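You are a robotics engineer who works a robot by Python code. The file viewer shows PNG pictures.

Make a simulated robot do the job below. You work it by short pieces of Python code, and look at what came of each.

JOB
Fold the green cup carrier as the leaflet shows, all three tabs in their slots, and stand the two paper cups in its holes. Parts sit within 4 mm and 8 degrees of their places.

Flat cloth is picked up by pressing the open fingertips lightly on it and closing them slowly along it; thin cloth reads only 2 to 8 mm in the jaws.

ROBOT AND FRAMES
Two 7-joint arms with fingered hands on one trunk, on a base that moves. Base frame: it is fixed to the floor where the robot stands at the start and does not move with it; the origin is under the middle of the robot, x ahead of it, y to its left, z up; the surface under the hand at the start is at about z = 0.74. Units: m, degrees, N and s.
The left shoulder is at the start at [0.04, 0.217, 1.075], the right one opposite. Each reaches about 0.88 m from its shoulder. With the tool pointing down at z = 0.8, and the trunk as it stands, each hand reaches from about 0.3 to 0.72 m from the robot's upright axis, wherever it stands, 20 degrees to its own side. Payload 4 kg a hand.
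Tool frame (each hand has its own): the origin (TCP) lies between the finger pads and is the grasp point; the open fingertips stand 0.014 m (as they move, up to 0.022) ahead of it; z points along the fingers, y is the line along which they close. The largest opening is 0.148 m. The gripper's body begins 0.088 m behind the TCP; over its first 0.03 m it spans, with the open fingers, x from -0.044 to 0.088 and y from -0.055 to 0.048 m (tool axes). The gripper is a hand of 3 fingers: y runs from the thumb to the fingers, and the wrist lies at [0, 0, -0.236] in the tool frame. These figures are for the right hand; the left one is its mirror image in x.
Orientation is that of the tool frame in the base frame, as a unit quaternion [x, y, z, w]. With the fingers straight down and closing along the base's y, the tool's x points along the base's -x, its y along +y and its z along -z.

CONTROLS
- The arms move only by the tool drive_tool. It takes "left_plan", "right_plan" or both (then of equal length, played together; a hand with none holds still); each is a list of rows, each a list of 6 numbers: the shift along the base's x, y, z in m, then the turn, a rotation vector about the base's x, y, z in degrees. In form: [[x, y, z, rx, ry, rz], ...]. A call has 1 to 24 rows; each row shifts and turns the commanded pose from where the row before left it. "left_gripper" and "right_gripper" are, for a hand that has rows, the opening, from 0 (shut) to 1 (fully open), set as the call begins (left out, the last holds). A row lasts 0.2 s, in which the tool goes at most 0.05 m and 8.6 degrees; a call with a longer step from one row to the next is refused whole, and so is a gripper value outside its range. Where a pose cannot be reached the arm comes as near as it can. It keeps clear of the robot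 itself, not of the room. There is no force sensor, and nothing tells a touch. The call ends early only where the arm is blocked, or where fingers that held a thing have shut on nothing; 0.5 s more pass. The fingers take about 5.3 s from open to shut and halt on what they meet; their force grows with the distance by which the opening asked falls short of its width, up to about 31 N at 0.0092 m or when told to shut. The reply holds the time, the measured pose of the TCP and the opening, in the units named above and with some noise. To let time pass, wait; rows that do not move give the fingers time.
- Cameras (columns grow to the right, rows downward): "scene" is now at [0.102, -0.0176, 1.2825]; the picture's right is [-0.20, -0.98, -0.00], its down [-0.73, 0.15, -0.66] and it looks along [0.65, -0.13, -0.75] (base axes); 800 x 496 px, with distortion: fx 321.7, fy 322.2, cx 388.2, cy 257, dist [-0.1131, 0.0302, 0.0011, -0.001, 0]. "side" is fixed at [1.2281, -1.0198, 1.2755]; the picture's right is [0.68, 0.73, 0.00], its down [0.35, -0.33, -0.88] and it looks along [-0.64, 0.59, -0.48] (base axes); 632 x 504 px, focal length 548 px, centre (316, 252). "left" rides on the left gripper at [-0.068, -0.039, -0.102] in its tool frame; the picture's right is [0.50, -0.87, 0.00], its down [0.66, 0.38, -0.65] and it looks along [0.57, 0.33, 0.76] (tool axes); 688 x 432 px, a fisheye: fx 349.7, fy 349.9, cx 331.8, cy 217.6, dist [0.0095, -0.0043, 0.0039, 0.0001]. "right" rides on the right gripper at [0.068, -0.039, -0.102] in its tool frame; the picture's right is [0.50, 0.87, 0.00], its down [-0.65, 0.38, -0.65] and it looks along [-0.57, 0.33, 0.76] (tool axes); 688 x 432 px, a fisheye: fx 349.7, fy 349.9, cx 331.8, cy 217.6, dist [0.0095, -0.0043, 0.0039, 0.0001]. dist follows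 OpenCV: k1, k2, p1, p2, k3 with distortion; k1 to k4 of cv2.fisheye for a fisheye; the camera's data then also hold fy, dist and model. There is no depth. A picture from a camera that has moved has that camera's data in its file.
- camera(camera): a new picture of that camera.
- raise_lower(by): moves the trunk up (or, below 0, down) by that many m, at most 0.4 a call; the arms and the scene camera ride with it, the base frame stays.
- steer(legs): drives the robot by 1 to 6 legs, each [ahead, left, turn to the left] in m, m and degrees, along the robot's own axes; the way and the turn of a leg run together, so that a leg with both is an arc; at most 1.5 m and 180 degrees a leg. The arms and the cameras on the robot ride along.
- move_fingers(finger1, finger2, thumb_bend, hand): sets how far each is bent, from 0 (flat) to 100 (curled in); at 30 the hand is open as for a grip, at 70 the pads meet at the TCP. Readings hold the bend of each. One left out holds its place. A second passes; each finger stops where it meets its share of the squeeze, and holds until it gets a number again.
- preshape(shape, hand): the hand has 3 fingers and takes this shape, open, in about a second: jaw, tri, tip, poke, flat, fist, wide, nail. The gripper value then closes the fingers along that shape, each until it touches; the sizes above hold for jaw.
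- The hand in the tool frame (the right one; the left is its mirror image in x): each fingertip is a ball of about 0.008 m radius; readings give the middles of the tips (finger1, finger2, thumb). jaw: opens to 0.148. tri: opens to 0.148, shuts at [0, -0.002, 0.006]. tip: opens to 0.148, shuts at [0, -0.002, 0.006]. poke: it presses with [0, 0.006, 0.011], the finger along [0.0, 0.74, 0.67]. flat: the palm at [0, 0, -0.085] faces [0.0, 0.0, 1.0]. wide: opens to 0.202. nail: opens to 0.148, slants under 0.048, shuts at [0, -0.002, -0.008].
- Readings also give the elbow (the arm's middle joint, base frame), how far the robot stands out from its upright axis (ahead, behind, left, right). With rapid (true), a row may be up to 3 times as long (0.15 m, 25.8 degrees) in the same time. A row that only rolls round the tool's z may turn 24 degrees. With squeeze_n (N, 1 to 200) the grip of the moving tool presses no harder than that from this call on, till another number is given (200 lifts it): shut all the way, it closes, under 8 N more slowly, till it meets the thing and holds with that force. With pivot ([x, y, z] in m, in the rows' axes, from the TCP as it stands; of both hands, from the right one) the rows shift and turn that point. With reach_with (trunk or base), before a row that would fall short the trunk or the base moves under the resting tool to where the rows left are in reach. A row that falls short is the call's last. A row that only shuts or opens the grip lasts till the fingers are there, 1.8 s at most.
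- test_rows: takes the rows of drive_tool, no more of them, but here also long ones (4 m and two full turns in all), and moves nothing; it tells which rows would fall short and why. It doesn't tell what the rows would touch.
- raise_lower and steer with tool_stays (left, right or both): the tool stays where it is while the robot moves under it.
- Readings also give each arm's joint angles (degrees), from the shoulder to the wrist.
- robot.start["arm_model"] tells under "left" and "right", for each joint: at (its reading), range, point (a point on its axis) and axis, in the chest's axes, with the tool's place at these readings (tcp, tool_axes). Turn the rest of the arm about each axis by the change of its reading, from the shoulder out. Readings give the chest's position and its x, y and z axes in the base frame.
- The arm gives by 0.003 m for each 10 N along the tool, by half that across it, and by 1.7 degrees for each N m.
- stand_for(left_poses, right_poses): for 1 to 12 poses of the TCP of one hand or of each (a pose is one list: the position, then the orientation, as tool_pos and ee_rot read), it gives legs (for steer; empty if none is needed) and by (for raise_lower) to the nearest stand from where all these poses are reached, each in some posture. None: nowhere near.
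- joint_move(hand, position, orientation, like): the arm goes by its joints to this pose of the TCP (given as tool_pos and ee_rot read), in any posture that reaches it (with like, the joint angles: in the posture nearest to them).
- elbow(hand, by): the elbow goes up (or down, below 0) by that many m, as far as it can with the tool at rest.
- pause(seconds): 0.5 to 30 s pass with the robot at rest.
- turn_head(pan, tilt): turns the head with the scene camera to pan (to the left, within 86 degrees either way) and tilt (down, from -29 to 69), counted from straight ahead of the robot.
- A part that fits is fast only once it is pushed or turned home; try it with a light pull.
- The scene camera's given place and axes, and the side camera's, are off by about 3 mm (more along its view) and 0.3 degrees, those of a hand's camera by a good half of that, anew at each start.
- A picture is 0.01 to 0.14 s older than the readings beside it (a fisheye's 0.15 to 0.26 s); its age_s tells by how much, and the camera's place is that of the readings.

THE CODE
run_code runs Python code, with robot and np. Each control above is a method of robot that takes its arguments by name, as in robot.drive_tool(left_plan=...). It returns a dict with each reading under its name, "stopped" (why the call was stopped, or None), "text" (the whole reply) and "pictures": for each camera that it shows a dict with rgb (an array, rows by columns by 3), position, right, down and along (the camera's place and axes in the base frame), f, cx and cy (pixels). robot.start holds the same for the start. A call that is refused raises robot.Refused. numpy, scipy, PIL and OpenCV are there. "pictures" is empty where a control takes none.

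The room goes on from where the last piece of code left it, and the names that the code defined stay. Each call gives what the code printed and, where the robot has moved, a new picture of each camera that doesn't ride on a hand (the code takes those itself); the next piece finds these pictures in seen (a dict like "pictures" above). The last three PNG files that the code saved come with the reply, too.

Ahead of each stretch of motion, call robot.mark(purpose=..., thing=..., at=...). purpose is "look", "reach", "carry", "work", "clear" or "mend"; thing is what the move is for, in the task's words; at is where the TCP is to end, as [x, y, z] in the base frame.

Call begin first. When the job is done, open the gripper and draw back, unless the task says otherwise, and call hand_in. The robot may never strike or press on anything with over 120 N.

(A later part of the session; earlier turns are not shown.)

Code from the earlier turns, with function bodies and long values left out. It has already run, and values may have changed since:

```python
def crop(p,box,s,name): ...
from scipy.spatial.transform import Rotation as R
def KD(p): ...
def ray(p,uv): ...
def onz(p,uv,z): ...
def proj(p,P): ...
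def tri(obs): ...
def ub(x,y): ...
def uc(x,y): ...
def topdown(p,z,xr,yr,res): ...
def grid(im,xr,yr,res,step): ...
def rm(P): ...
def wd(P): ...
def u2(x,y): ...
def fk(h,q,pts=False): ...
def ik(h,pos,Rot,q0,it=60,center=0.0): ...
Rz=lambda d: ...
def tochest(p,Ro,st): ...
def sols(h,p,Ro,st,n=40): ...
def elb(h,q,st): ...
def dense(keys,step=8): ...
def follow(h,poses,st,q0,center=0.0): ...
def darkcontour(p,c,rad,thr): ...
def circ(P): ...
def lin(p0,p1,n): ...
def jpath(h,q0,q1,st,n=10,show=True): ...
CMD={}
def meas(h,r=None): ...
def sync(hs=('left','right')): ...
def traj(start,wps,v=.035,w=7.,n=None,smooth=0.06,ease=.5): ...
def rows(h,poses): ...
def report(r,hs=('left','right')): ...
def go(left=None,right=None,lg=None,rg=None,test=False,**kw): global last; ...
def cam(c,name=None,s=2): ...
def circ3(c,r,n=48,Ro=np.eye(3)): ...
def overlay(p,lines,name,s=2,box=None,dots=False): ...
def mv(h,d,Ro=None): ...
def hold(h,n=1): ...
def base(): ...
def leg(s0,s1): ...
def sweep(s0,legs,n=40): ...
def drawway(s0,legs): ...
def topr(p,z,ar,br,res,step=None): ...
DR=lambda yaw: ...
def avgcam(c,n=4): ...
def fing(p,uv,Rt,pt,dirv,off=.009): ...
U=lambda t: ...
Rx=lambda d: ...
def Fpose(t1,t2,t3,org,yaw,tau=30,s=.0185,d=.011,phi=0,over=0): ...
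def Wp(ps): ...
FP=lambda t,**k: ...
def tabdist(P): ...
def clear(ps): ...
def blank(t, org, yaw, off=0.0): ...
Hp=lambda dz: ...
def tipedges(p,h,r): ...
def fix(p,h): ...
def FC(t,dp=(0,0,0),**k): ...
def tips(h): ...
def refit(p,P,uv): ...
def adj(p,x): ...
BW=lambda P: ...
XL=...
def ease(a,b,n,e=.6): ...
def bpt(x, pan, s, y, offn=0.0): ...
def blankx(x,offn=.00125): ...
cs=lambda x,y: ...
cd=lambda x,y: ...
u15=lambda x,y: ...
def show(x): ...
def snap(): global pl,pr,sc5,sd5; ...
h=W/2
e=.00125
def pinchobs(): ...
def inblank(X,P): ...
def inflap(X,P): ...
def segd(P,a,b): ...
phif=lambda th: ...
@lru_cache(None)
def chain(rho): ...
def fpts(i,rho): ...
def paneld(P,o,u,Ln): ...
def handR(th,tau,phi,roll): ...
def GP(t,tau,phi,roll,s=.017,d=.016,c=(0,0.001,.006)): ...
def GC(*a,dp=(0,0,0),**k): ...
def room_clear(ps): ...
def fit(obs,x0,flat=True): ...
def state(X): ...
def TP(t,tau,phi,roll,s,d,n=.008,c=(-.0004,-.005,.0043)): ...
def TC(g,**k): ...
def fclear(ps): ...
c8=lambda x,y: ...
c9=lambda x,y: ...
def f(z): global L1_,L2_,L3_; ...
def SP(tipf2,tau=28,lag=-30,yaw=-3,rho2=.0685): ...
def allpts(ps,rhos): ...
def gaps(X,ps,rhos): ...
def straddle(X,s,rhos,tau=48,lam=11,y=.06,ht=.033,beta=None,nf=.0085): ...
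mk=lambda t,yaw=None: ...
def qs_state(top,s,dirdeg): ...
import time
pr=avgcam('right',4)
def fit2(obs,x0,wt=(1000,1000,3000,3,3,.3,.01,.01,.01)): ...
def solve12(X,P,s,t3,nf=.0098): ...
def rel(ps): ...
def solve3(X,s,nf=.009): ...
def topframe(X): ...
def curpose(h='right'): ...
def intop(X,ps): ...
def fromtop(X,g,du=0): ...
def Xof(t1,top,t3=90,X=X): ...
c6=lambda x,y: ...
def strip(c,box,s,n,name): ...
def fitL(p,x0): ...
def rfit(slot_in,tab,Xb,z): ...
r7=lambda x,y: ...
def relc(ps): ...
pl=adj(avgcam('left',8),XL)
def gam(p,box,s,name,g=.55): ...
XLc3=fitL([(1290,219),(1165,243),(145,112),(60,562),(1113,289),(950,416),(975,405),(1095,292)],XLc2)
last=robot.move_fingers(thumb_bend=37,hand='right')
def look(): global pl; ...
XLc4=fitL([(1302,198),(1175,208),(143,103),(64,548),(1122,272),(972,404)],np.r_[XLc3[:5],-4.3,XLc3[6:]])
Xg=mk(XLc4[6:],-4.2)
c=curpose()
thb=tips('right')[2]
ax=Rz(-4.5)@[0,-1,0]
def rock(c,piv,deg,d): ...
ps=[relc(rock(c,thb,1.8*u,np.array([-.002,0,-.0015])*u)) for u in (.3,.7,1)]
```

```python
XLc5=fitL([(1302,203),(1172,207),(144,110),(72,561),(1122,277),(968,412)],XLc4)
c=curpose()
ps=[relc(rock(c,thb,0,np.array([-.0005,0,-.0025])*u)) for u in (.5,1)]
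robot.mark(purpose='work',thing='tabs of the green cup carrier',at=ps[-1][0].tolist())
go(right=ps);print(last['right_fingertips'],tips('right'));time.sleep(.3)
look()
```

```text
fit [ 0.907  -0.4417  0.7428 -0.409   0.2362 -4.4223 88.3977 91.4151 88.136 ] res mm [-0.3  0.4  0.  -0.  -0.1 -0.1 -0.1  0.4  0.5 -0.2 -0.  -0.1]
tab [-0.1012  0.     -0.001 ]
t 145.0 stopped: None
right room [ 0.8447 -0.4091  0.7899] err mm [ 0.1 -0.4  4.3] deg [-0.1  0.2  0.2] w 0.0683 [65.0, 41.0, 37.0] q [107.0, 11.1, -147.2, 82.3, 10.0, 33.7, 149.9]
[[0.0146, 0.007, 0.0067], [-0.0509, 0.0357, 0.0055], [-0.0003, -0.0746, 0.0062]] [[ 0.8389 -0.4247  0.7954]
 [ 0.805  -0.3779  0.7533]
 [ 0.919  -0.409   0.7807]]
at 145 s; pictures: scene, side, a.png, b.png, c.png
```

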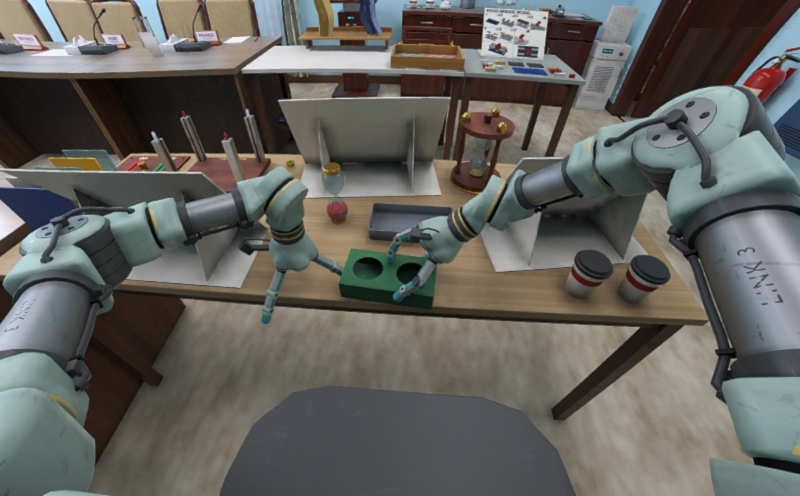

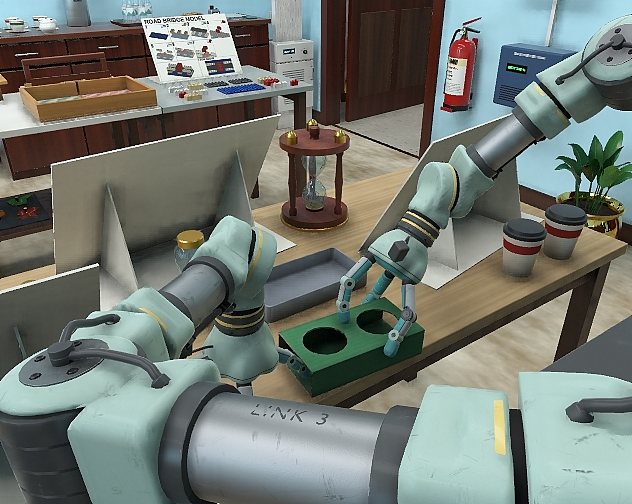

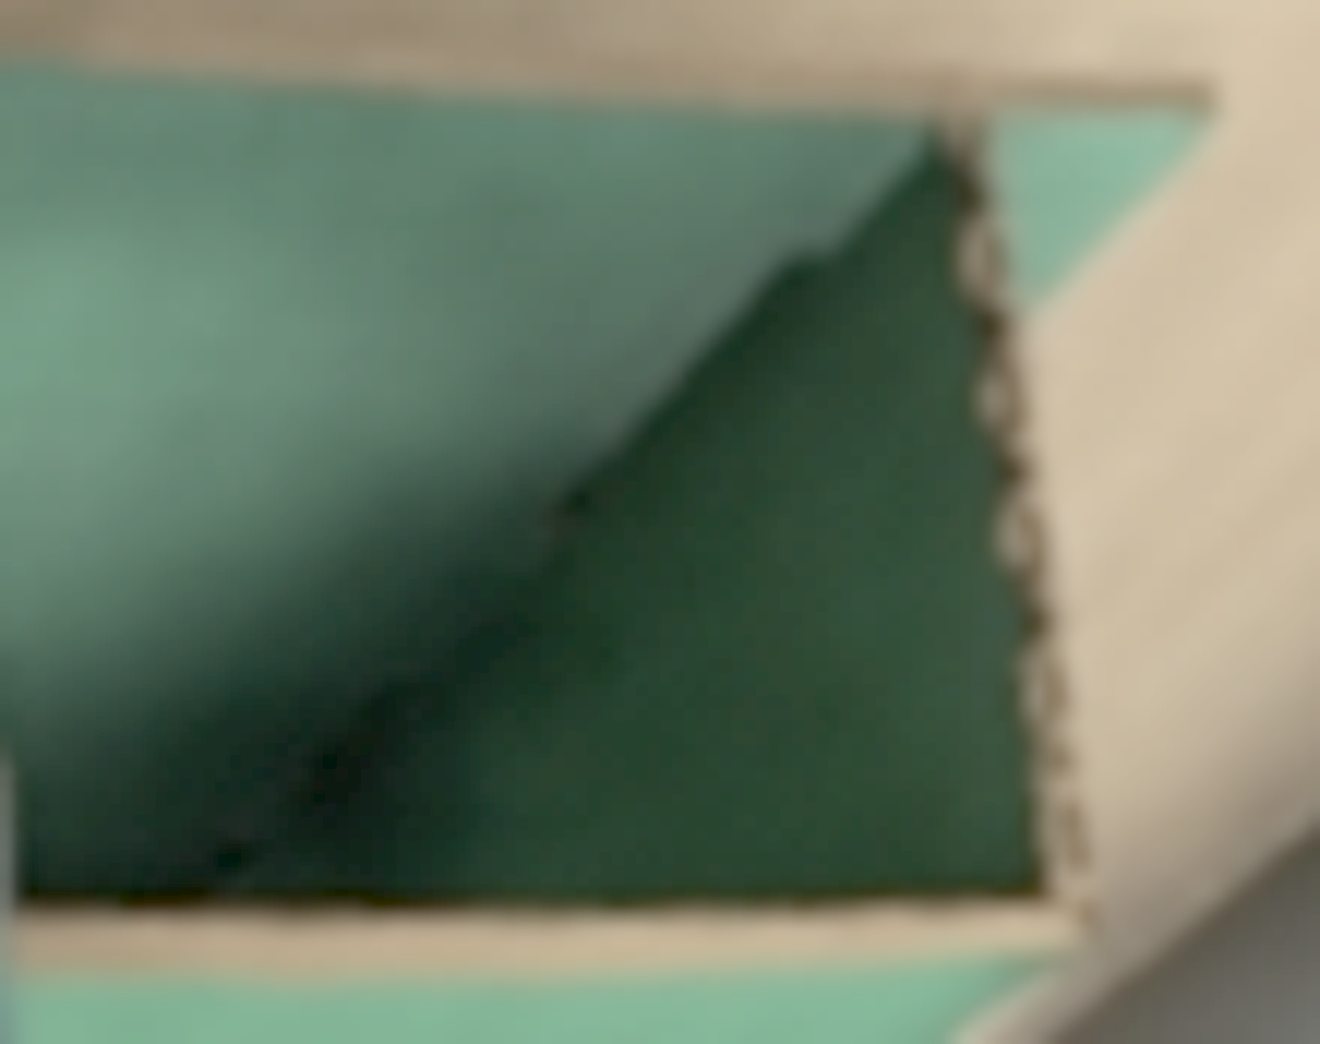

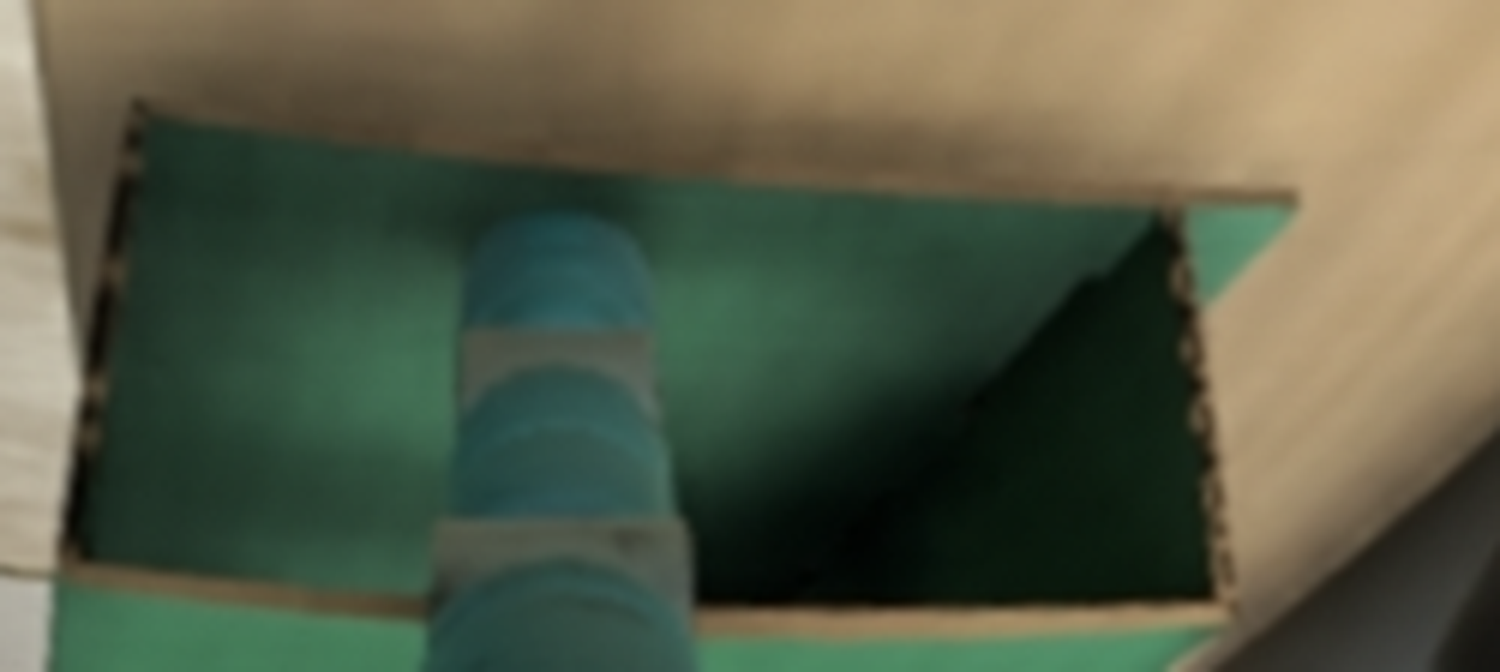

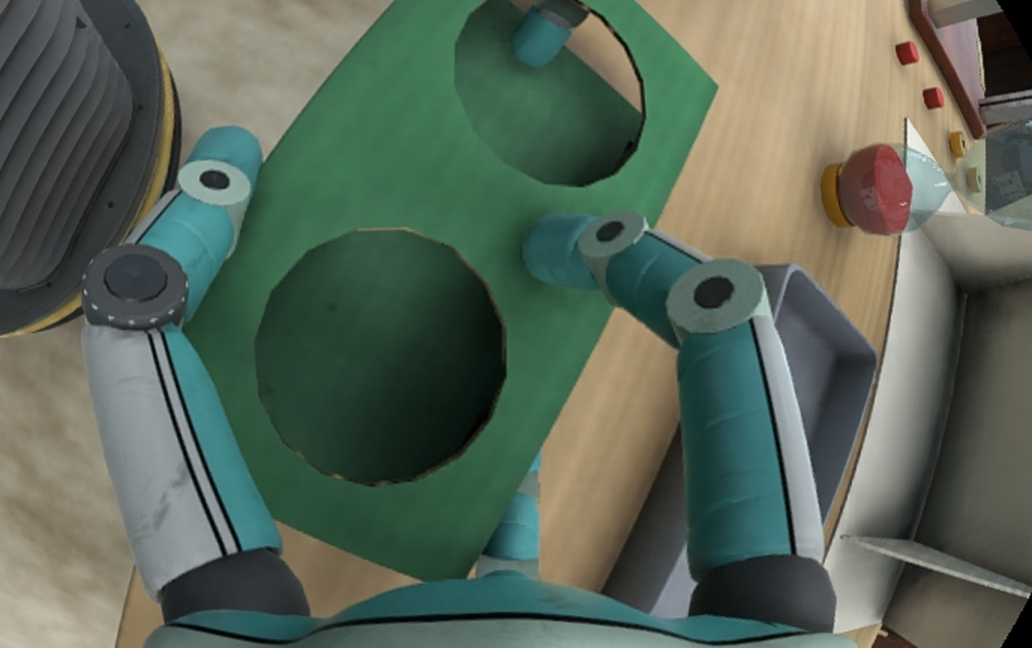

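```python
c=curpose();thb=tips('right')[2]
ps=[relc(rock(c,thb,-2.6*u,np.array([0,0,.0055])*u)) for u in (.3,.65,.9,1)]
robot.mark(purpose='work',thing='tabs of the green cup carrier (light pull)',at=ps[-1][0].tolist())
go(right=ps);print(last['right_fingertips'],tips('right'));time.sleep(.3)
look()
```

```text
t 146.4 stopped: None
right room [ 0.8454 -0.4083  0.7935] err mm [ 0.3  0.5 -0.9] deg [-0.1 -0.  -0. ] w 0.069 [66.0, 40.0, 38.0] q [108.0, 12.0, -146.5, 85.4, 10.9, 29.2, 149.6]
[[0.0126, 0.0074, 0.0063], [-0.0533, 0.0343, 0.0085], [-0.0007, -0.0765, 0.0053]] [[ 0.8392 -0.4222  0.7982]
 [ 0.8053 -0.3771  0.7548]
 [ 0.9211 -0.4074  0.7814]]
at 146 s; pictures: scene, side, a.png, b.png, c.png
```

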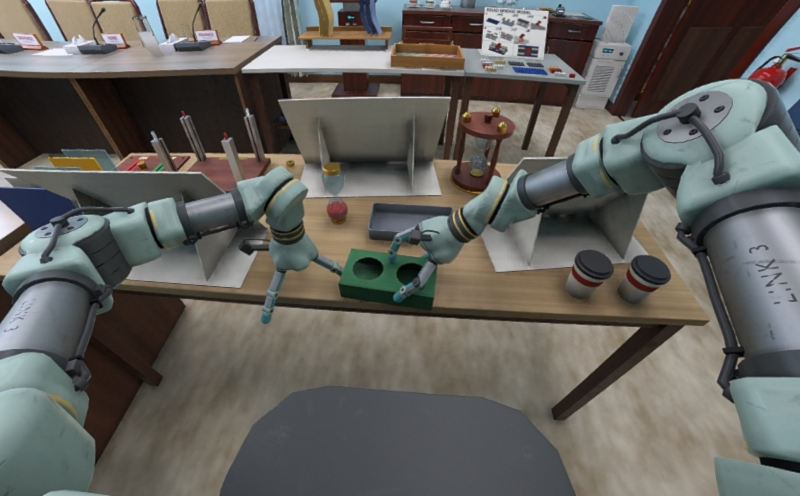

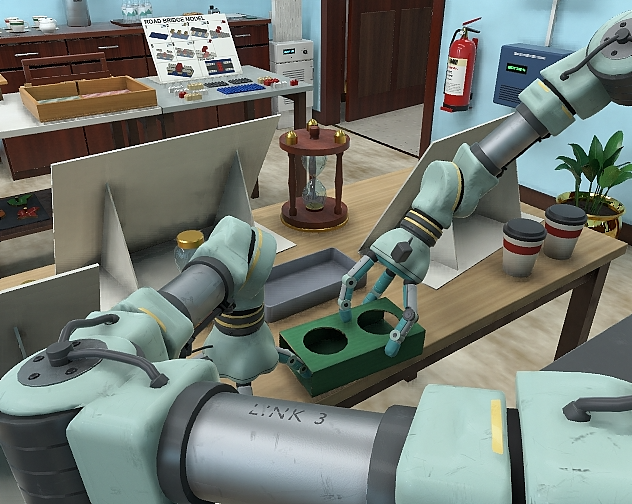

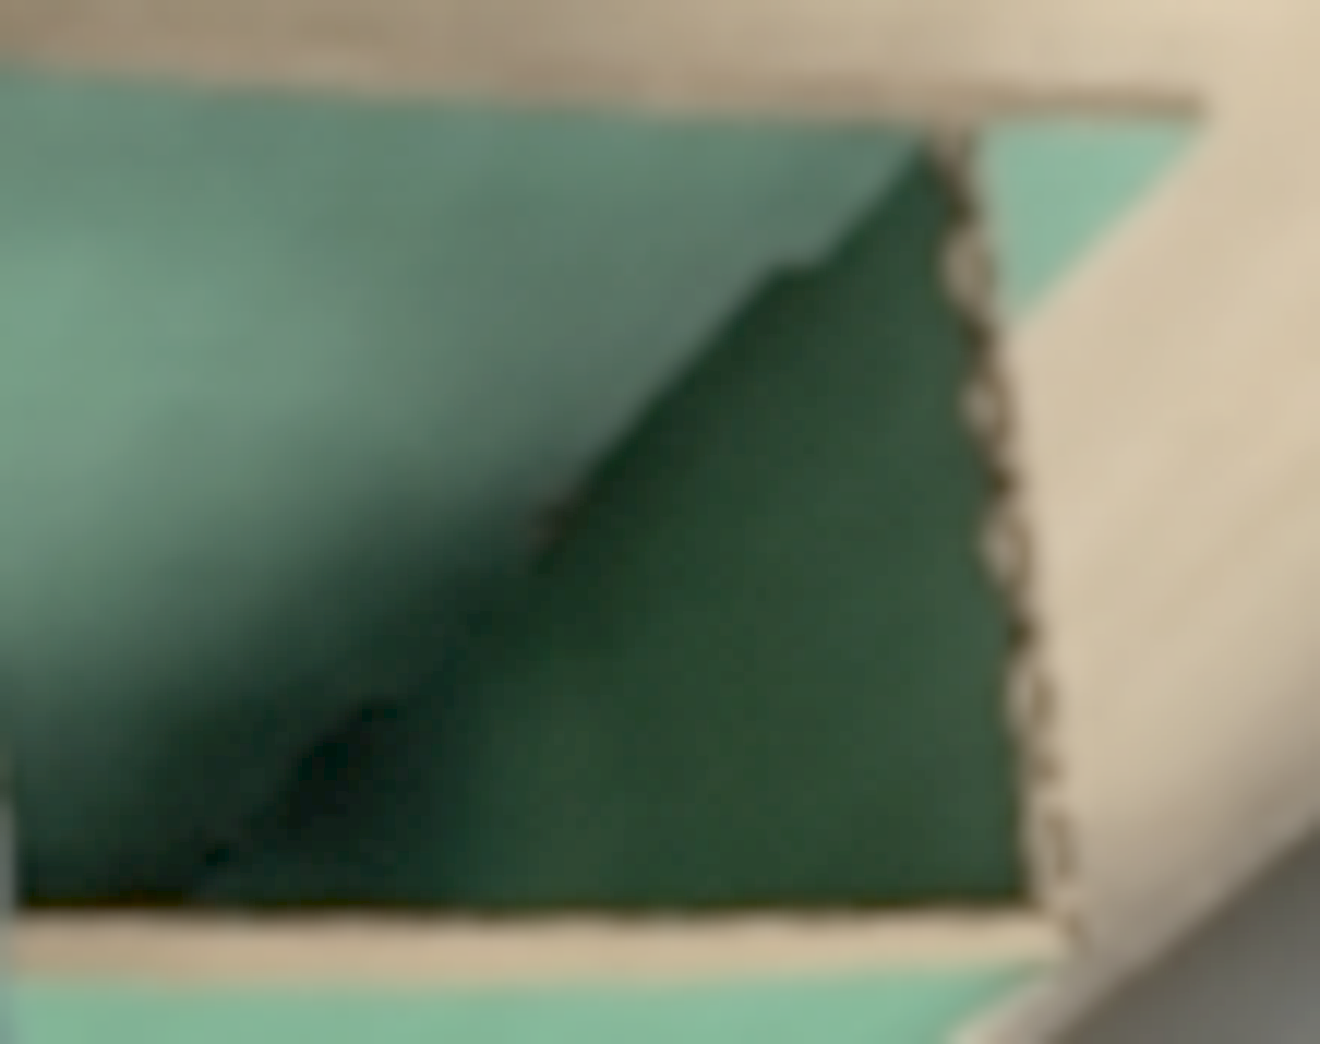

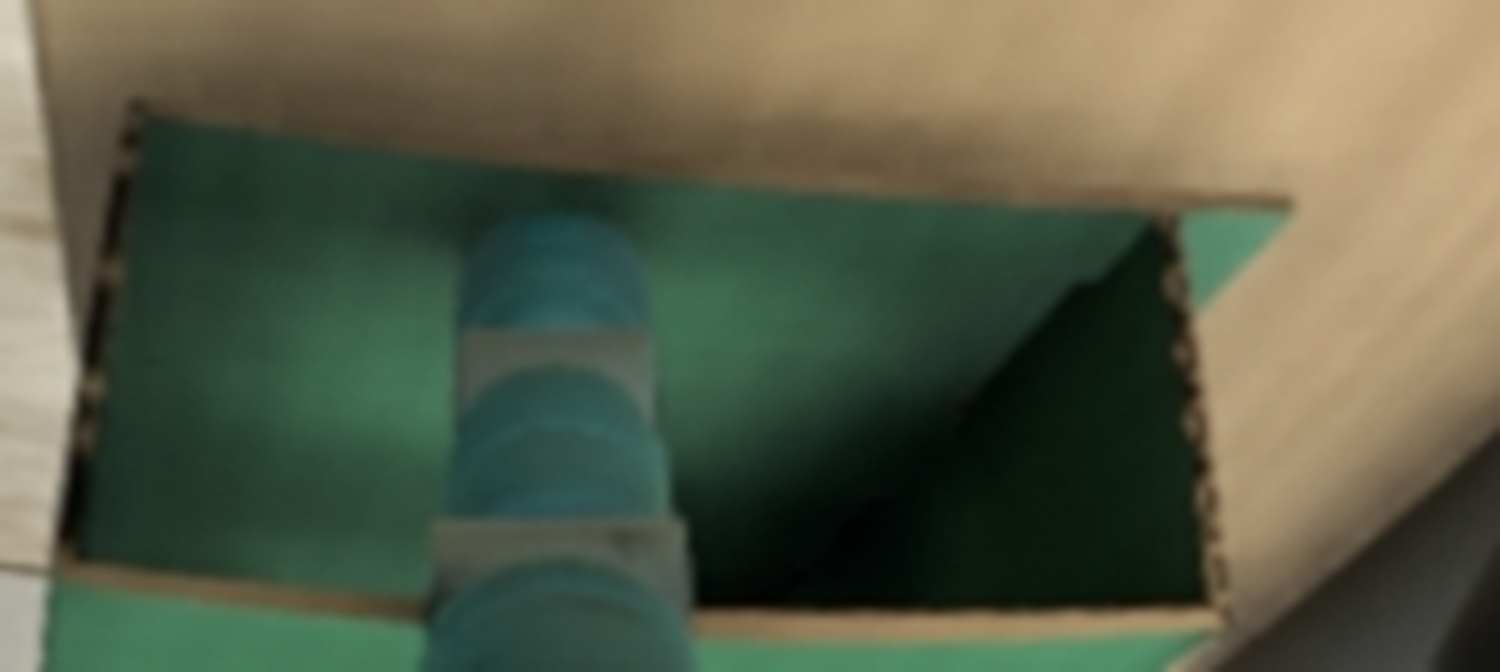

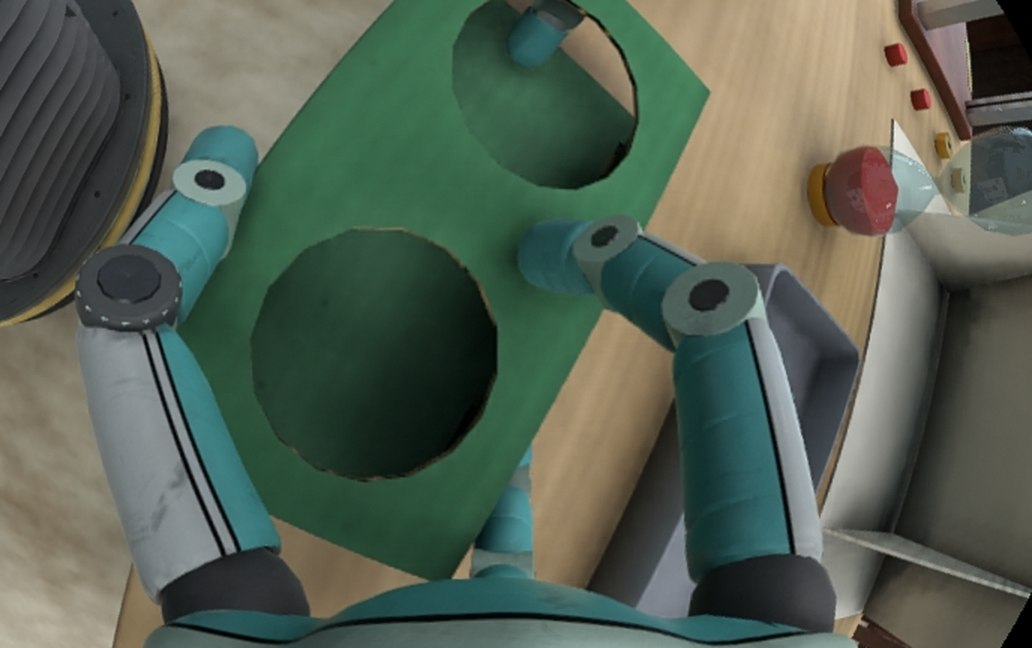

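```python
c=curpose();thb=tips('right')[2]
ps=[relc(rock(c,thb,-1.5*u,np.array([0,0,.001])*u)) for u in (.5,1)]
robot.mark(purpose='work',thing='tabs of the green cup carrier (light pull)',at=ps[-1][0].tolist())
go(right=ps);print(last['right_fingertips'],tips('right'));time.sleep(.3)
look();report(last,['left']);print(tips('left'))
```

```text
t 147.3 stopped: None
right room [ 0.8454 -0.411   0.7978] err mm [-0.1 -2.2  0.4] deg [-0.  -0.2  0.2] w 0.0691 [66.0, 40.0, 37.0] q [108.6, 12.3, -146.1, 86.7, 11.2, 27.3, 149.4]
[[0.0126, 0.0074, 0.0063], [-0.0533, 0.0343, 0.0085], [-0.0007, -0.0765, 0.0053]] [[ 0.8393 -0.4249  0.8026]
 [ 0.8043 -0.3798  0.7601]
 [ 0.9208 -0.4098  0.7839]]
t 147.3 stopped: None
left room [ 0.8713 -0.6219  0.7391] err mm [-1.7 -1.   3.8] deg [1.8 0.3 0. ] w 0.2007 [4.0, 4.0, 0.0] q [77.1, 40.2, -87.3, 93.9, -134.9, 104.5, 58.8]
[[ 0.9722 -0.6638  0.7528]
 [ 0.8576 -0.5113  0.7465]
 [ 0.7855 -0.6865  0.755 ]]
at 147 s; pictures: scene, side, a.png, b.png, c.png
```

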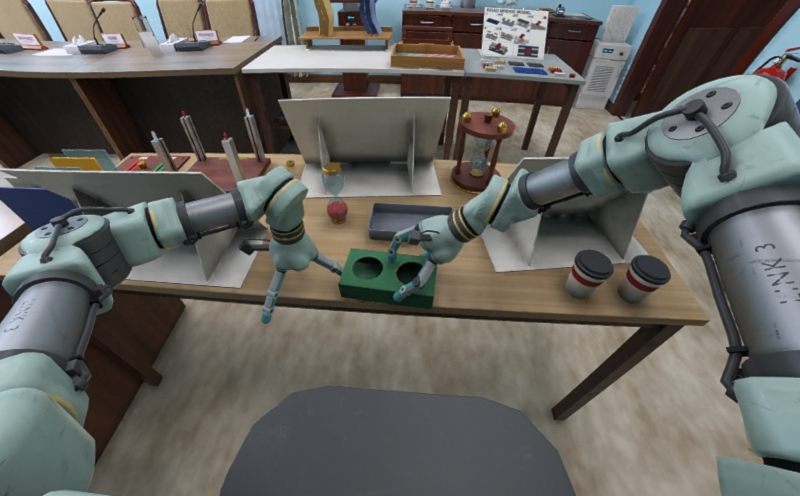

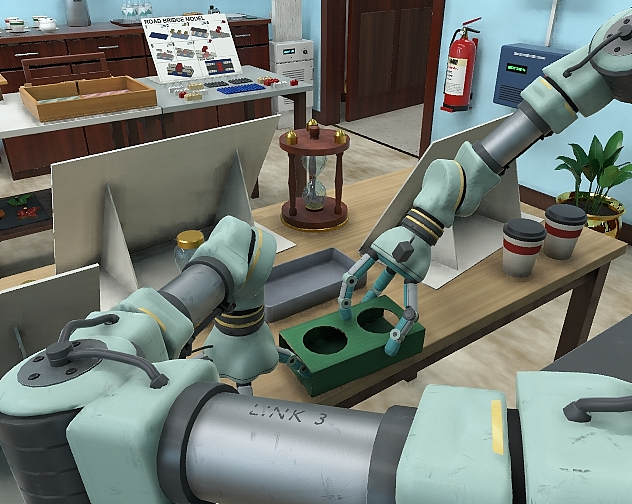

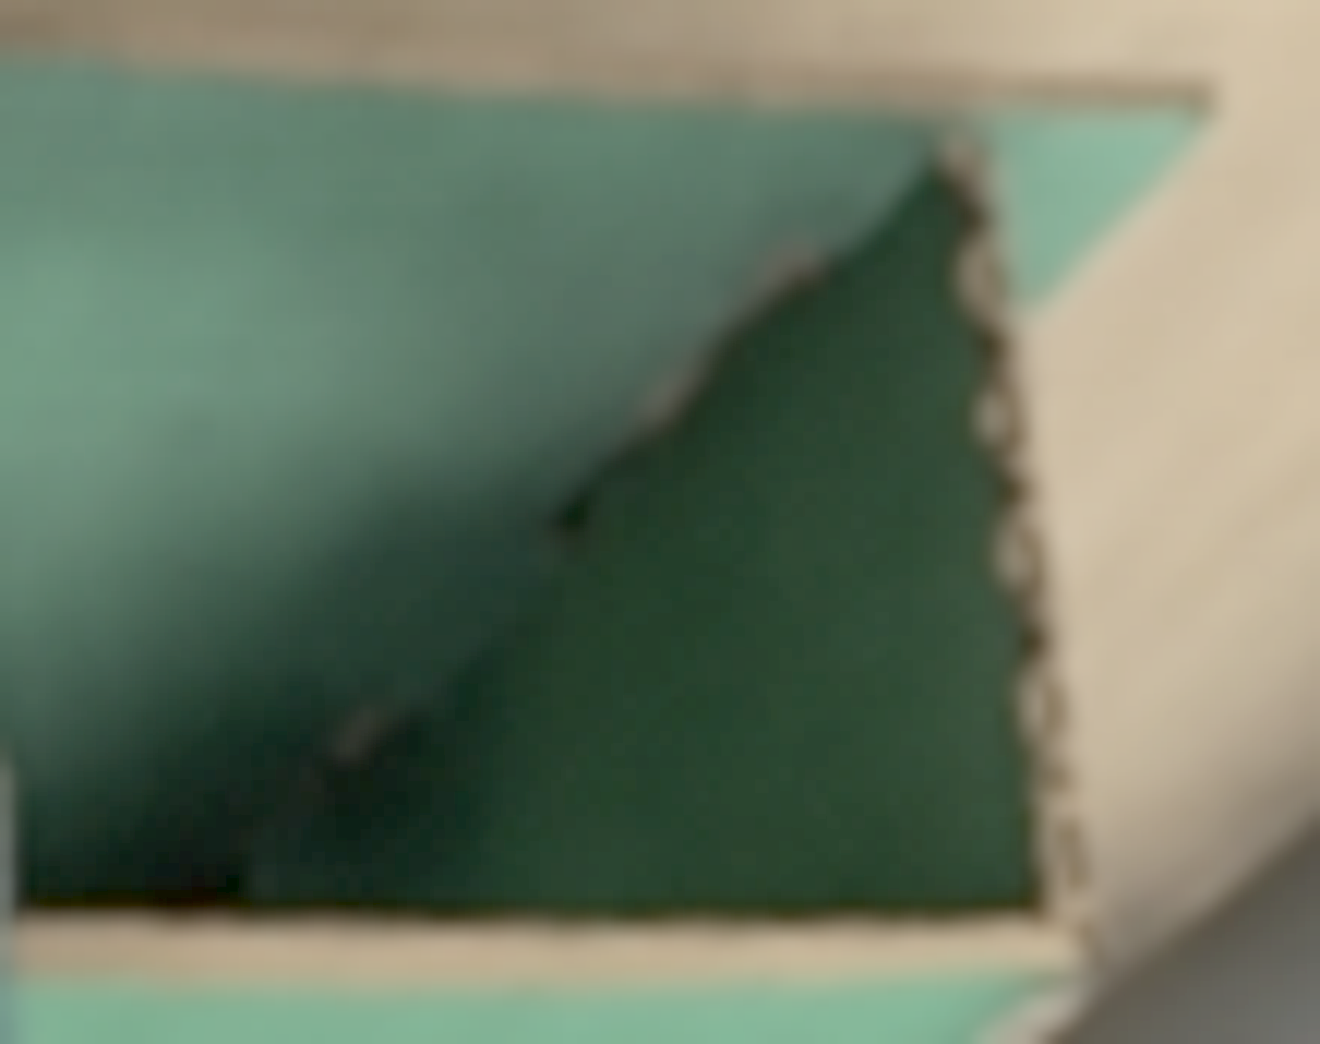

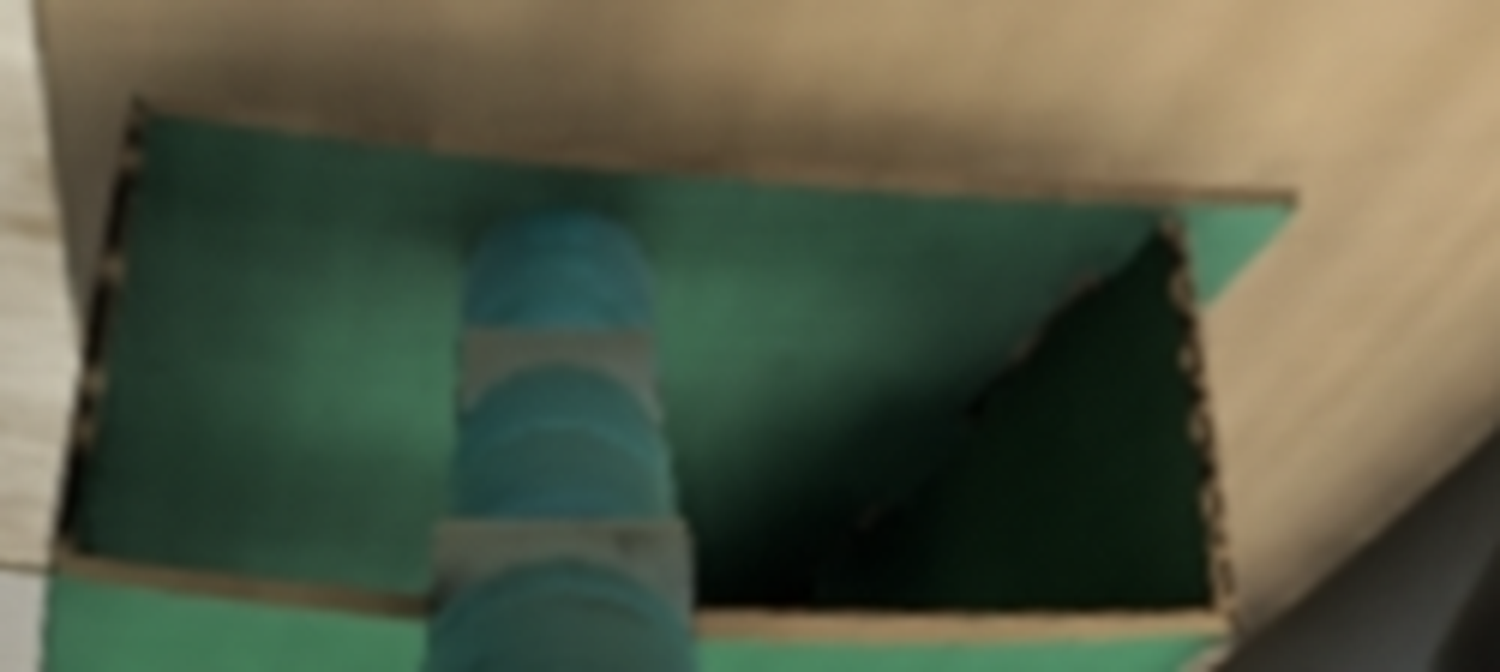

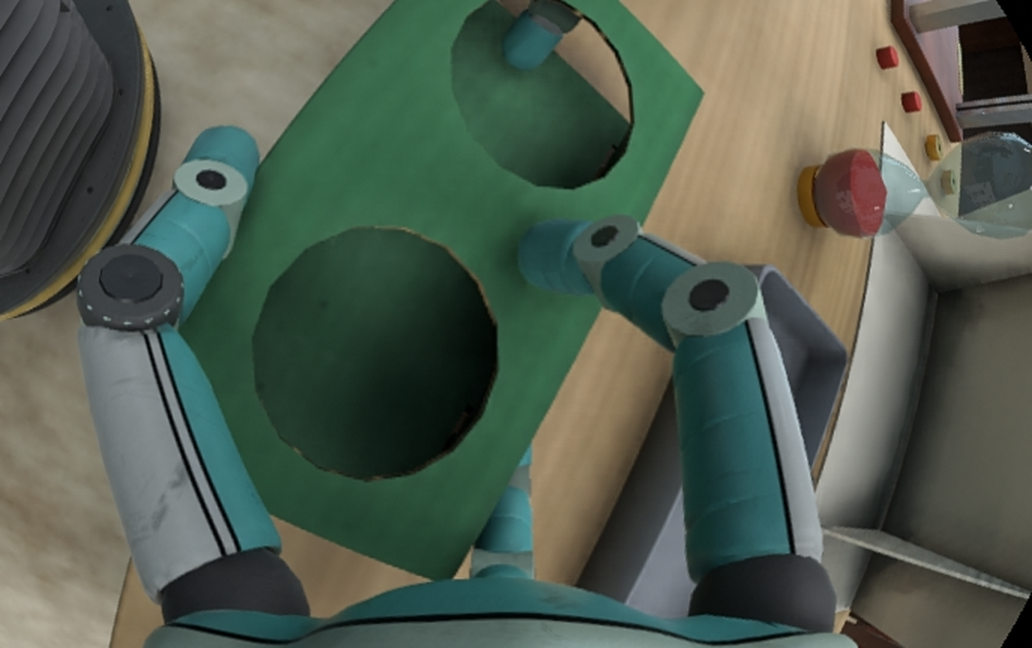

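```python
c=curpose();thb=tips('right')[2]
ps=[relc(rock(c,thb,-1.5*u,np.array([0,0.0005,-.001])*u)) for u in (.5,1)]
robot.mark(purpose='work',thing='tabs of the green cup carrier (light pull)',at=ps[-1][0].tolist())
go(right=ps);print(last['right_fingertips'],tips('right'));time.sleep(.3)
look();report(last,['left'])
```

```text
t 148.2 stopped: None
right room [ 0.8448 -0.4079  0.7988] err mm [-1.1  0.4  0.4] deg [0.2 0.1 0.2] w 0.0668 [66.0, 42.0, 38.0] q [109.1, 12.8, -145.8, 88.3, 11.5, 24.7, 149.1]
[[0.0126, 0.0074, 0.0063], [-0.0508, 0.0311, 0.0083], [0.0002, -0.0742, 0.0059]] [[ 0.8389 -0.4218  0.8037]
 [ 0.806  -0.378   0.7639]
 [ 0.9175 -0.4077  0.7831]]
t 148.2 stopped: None
left room [ 0.8712 -0.6216  0.7391] err mm [-1.8 -0.7  3.8] deg [ 1.8  0.3 -0.1] w 0.2006 [4.0, 4.0, 0.0] q [77.1, 40.2, -87.3, 93.9, -134.9, 104.5, 58.8]
at 148 s; pictures: scene, side, a.png, b.png, c.png
```

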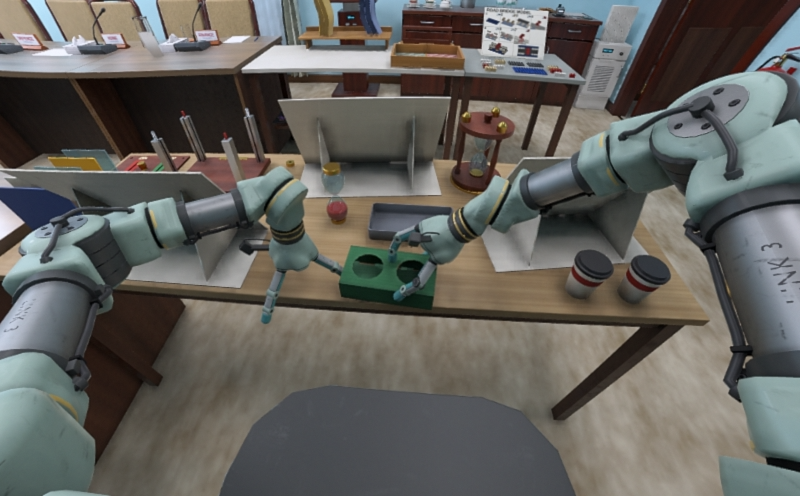

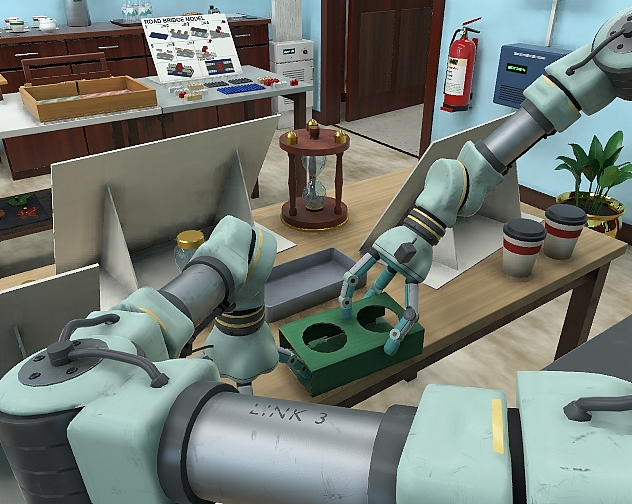

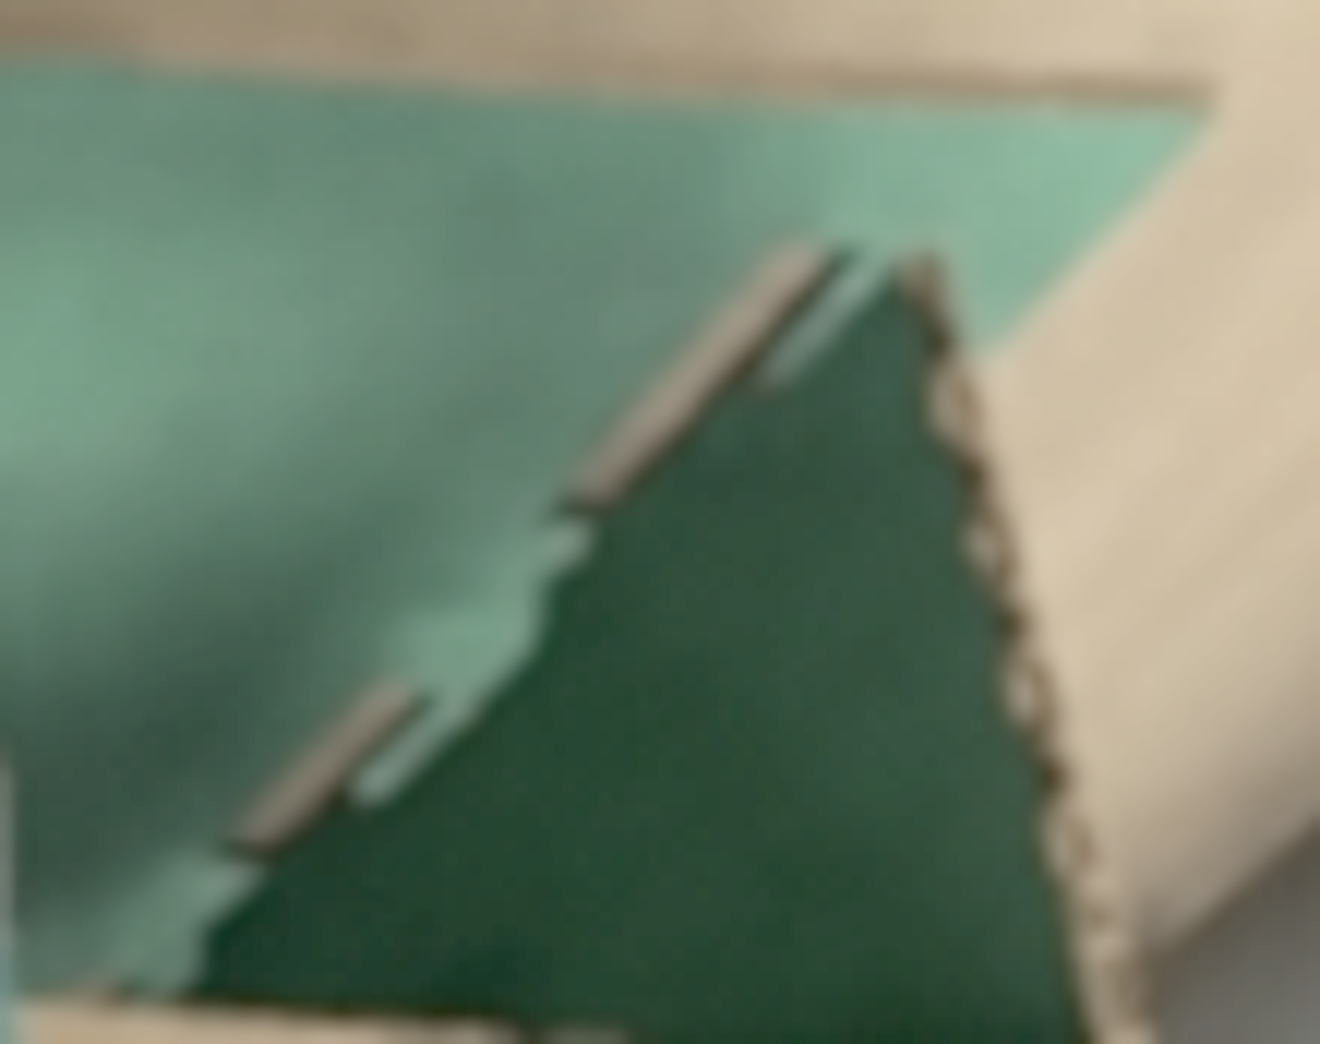

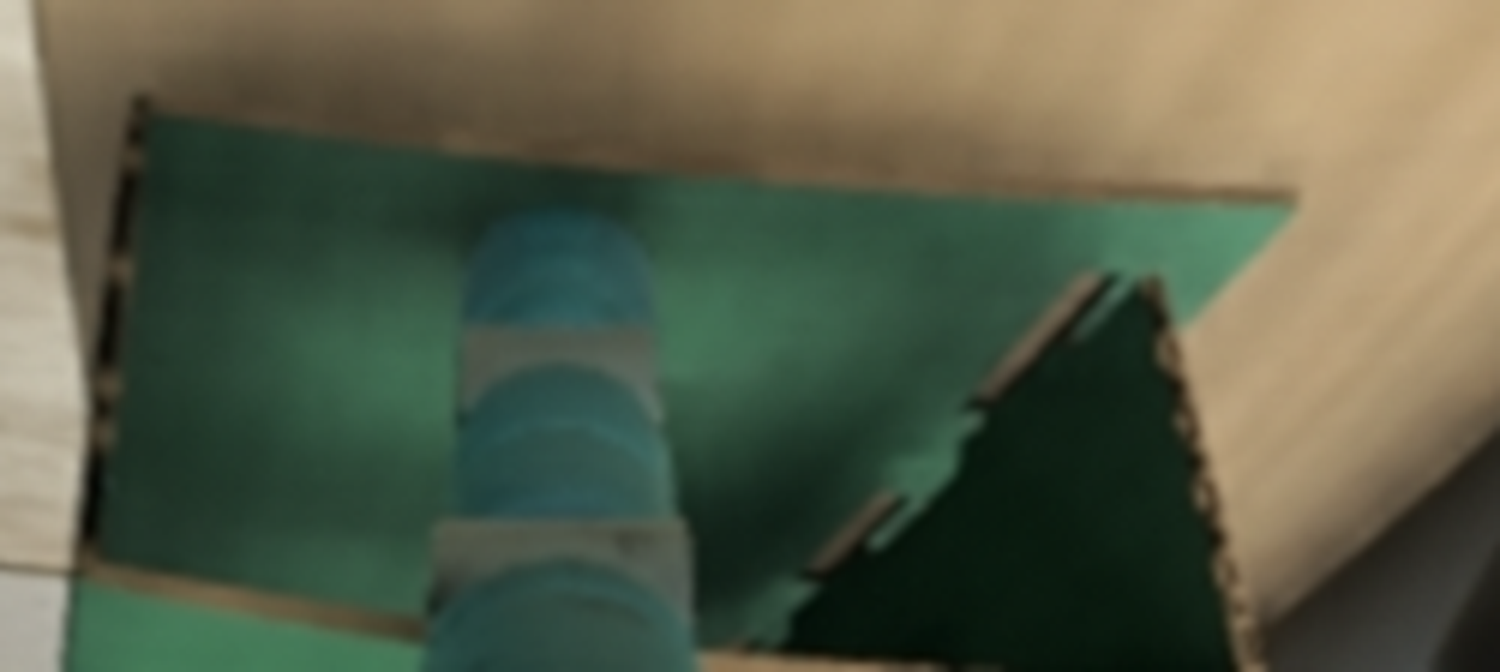

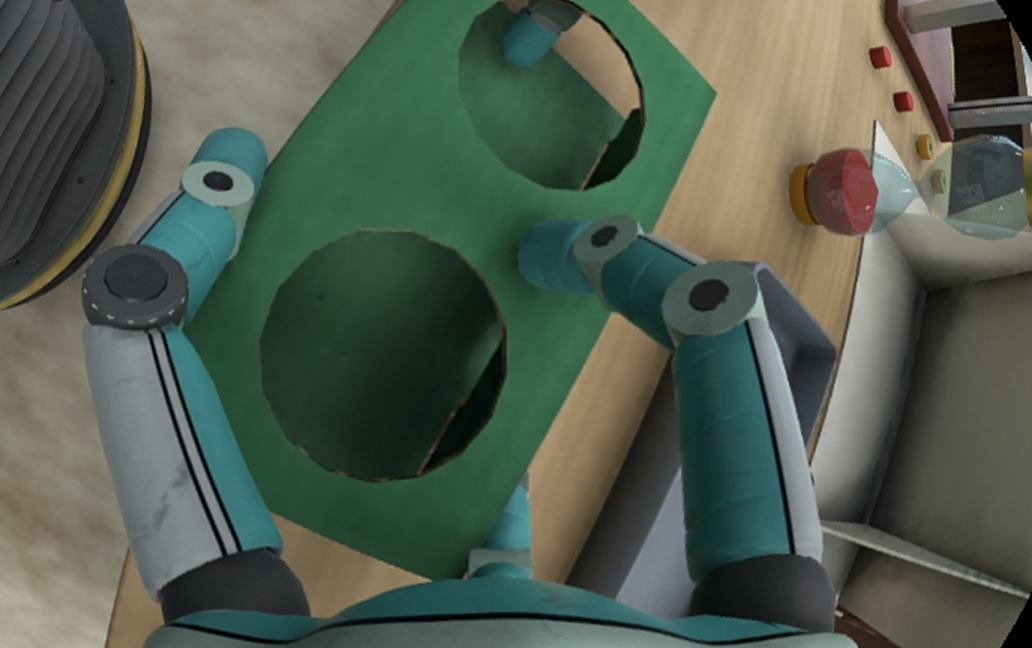

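```python
XLc6=fitL([(1300,203),(1150,277),(144,107),(90,562),(1124,274),(965,409),(964,440),(1065,340)],XLc5)
names=[k for k,v in globals().items() if isinstance(v,dict) and 'rgb' in v];print([(k,globals()[k]['rgb'].shape[1],np.round(globals()[k]['position'],2).tolist()) for k in names])
p0=robot.start['pictures']['scene'];crop(p0,(0,0,800,496),2,'a.png')
import os;print(os.listdir('.'))
```

```text
fit [ 0.9066 -0.4409  0.7427 -0.4266  0.2422 -4.5305 90.3608 84.8129 99.2146] res mm [-0.3  0.2  0.2 -0.1 -0.1 -0.1 -0.   0.2  0.1 -0.2  0.2 -0.1 -0.4  1.   0.3 -1. ]
tab [-0.0972  0.      0.0073]
[('sc', 800, [0.1, -0.02, 1.28]), ('sd', 632, [1.23, -1.02, 1.28]), ('L', 688, [0.52, -0.02, 1.13]), ('Rr', 688, [0.34, -0.4, 1.15]), ('pr', 688, [0.84, -0.51, 0.91]), ('pl', 688, [0.78, -0.82, 0.84]), ('sc2', 800, [0.07, 0.06, 1.28]), ('sc3', 800, [1.33, -0.09, 1.29]), ('sc4', 800, [1.23, -0.57, 1.28]), ('prA', 688, [0.9, -0.34, 0.86]), ('prc', 688, [0.88, -0.41, 0.8]), ('plc', 688, [0.78, -0.8, 0.89]), ('sc5', 800, [1.23, -0.57, 1.28]), ('sd5', 632, [1.23, -1.02, 1.28])]
['now.json', '.link', '.new', 'a.png', '.mark', 'c.png', '.shown', 'd.png', 'printed.txt', 'left.png', 'pics', 'b.png', 'right.png']
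at 148 s; pictures: a.png
```

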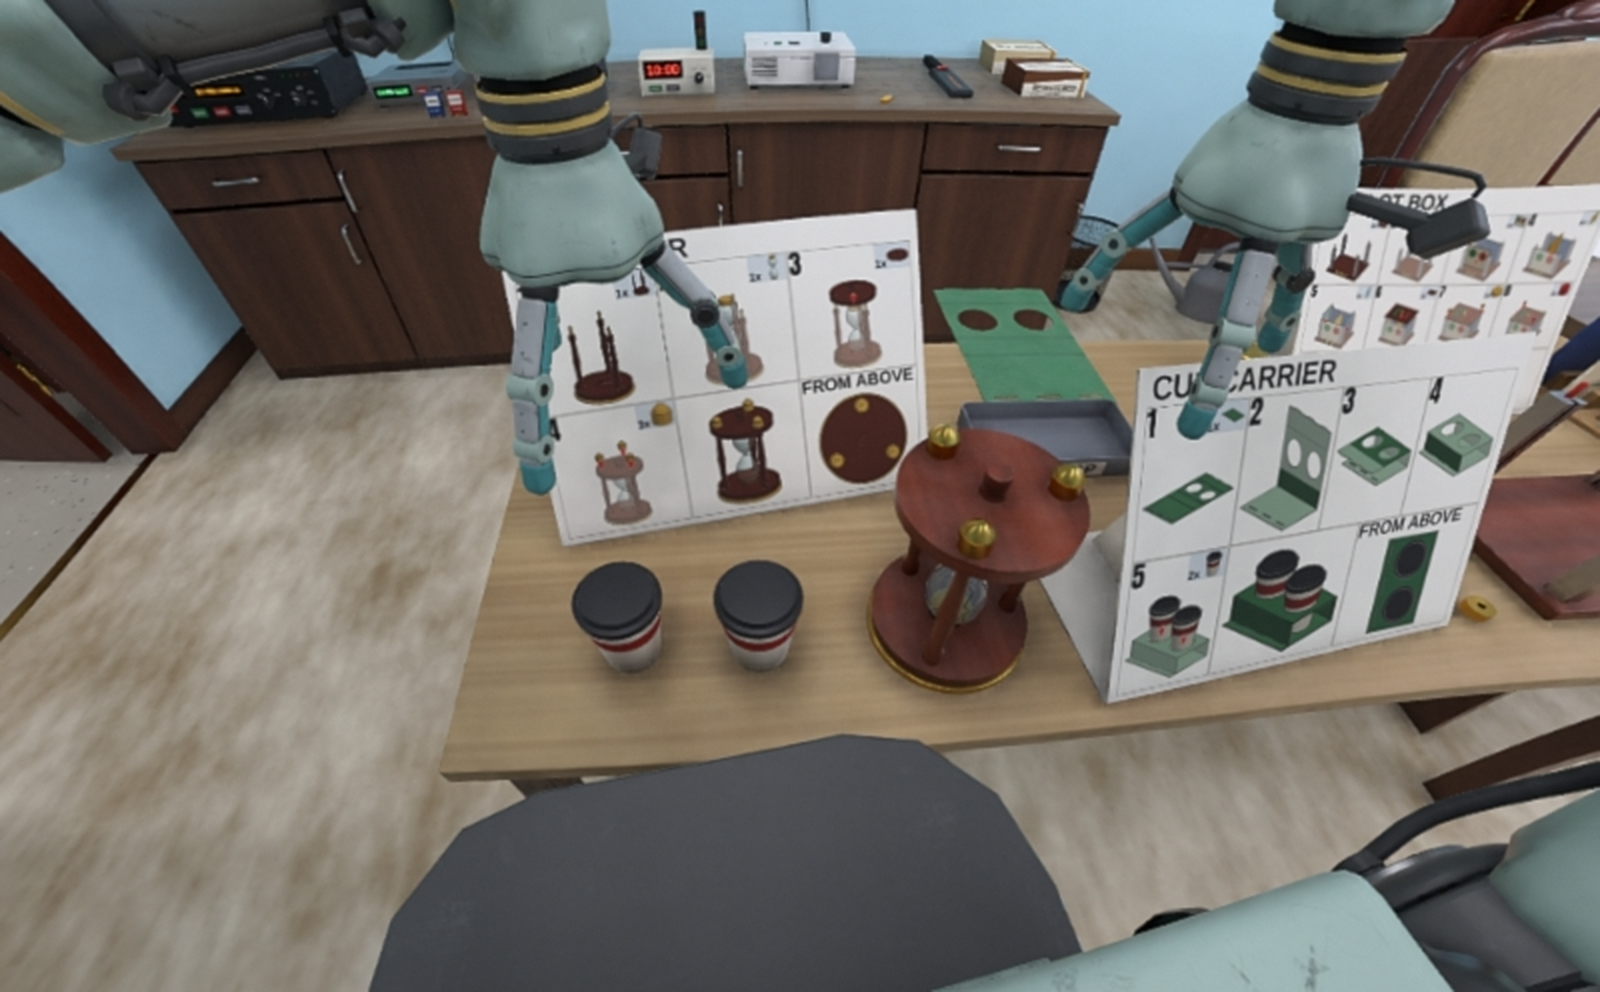

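```python
c=curpose();thb=tips('right')[2]
ps=[relc(rock(c,thb,3.6*u,np.array([-.0015,0,-.002])*u)) for u in (.25,.6,.88,1)]
robot.mark(purpose='work',thing='tabs of the green cup carrier',at=ps[-1][0].tolist())
go(right=ps);print(last['right_fingertips'],tips('right'));time.sleep(.3)
look()
```

```text
t 149.4 stopped: None
right room [ 0.8453 -0.4092  0.7927] err mm [ 1.7 -1.   0.9] deg [0.2 0.1 0. ] w 0.0668 [66.0, 42.0, 38.0] q [107.9, 11.6, -146.9, 84.6, 10.9, 30.3, 149.7]
[[0.0126, 0.0074, 0.0063], [-0.0508, 0.0311, 0.0083], [0.0002, -0.0742, 0.0059]] [[ 0.839  -0.4231  0.7973]
 [ 0.8089 -0.3794  0.7553]
 [ 0.9189 -0.4094  0.7816]]
at 149 s; pictures: scene, side, a.png, b.png, c.png
```

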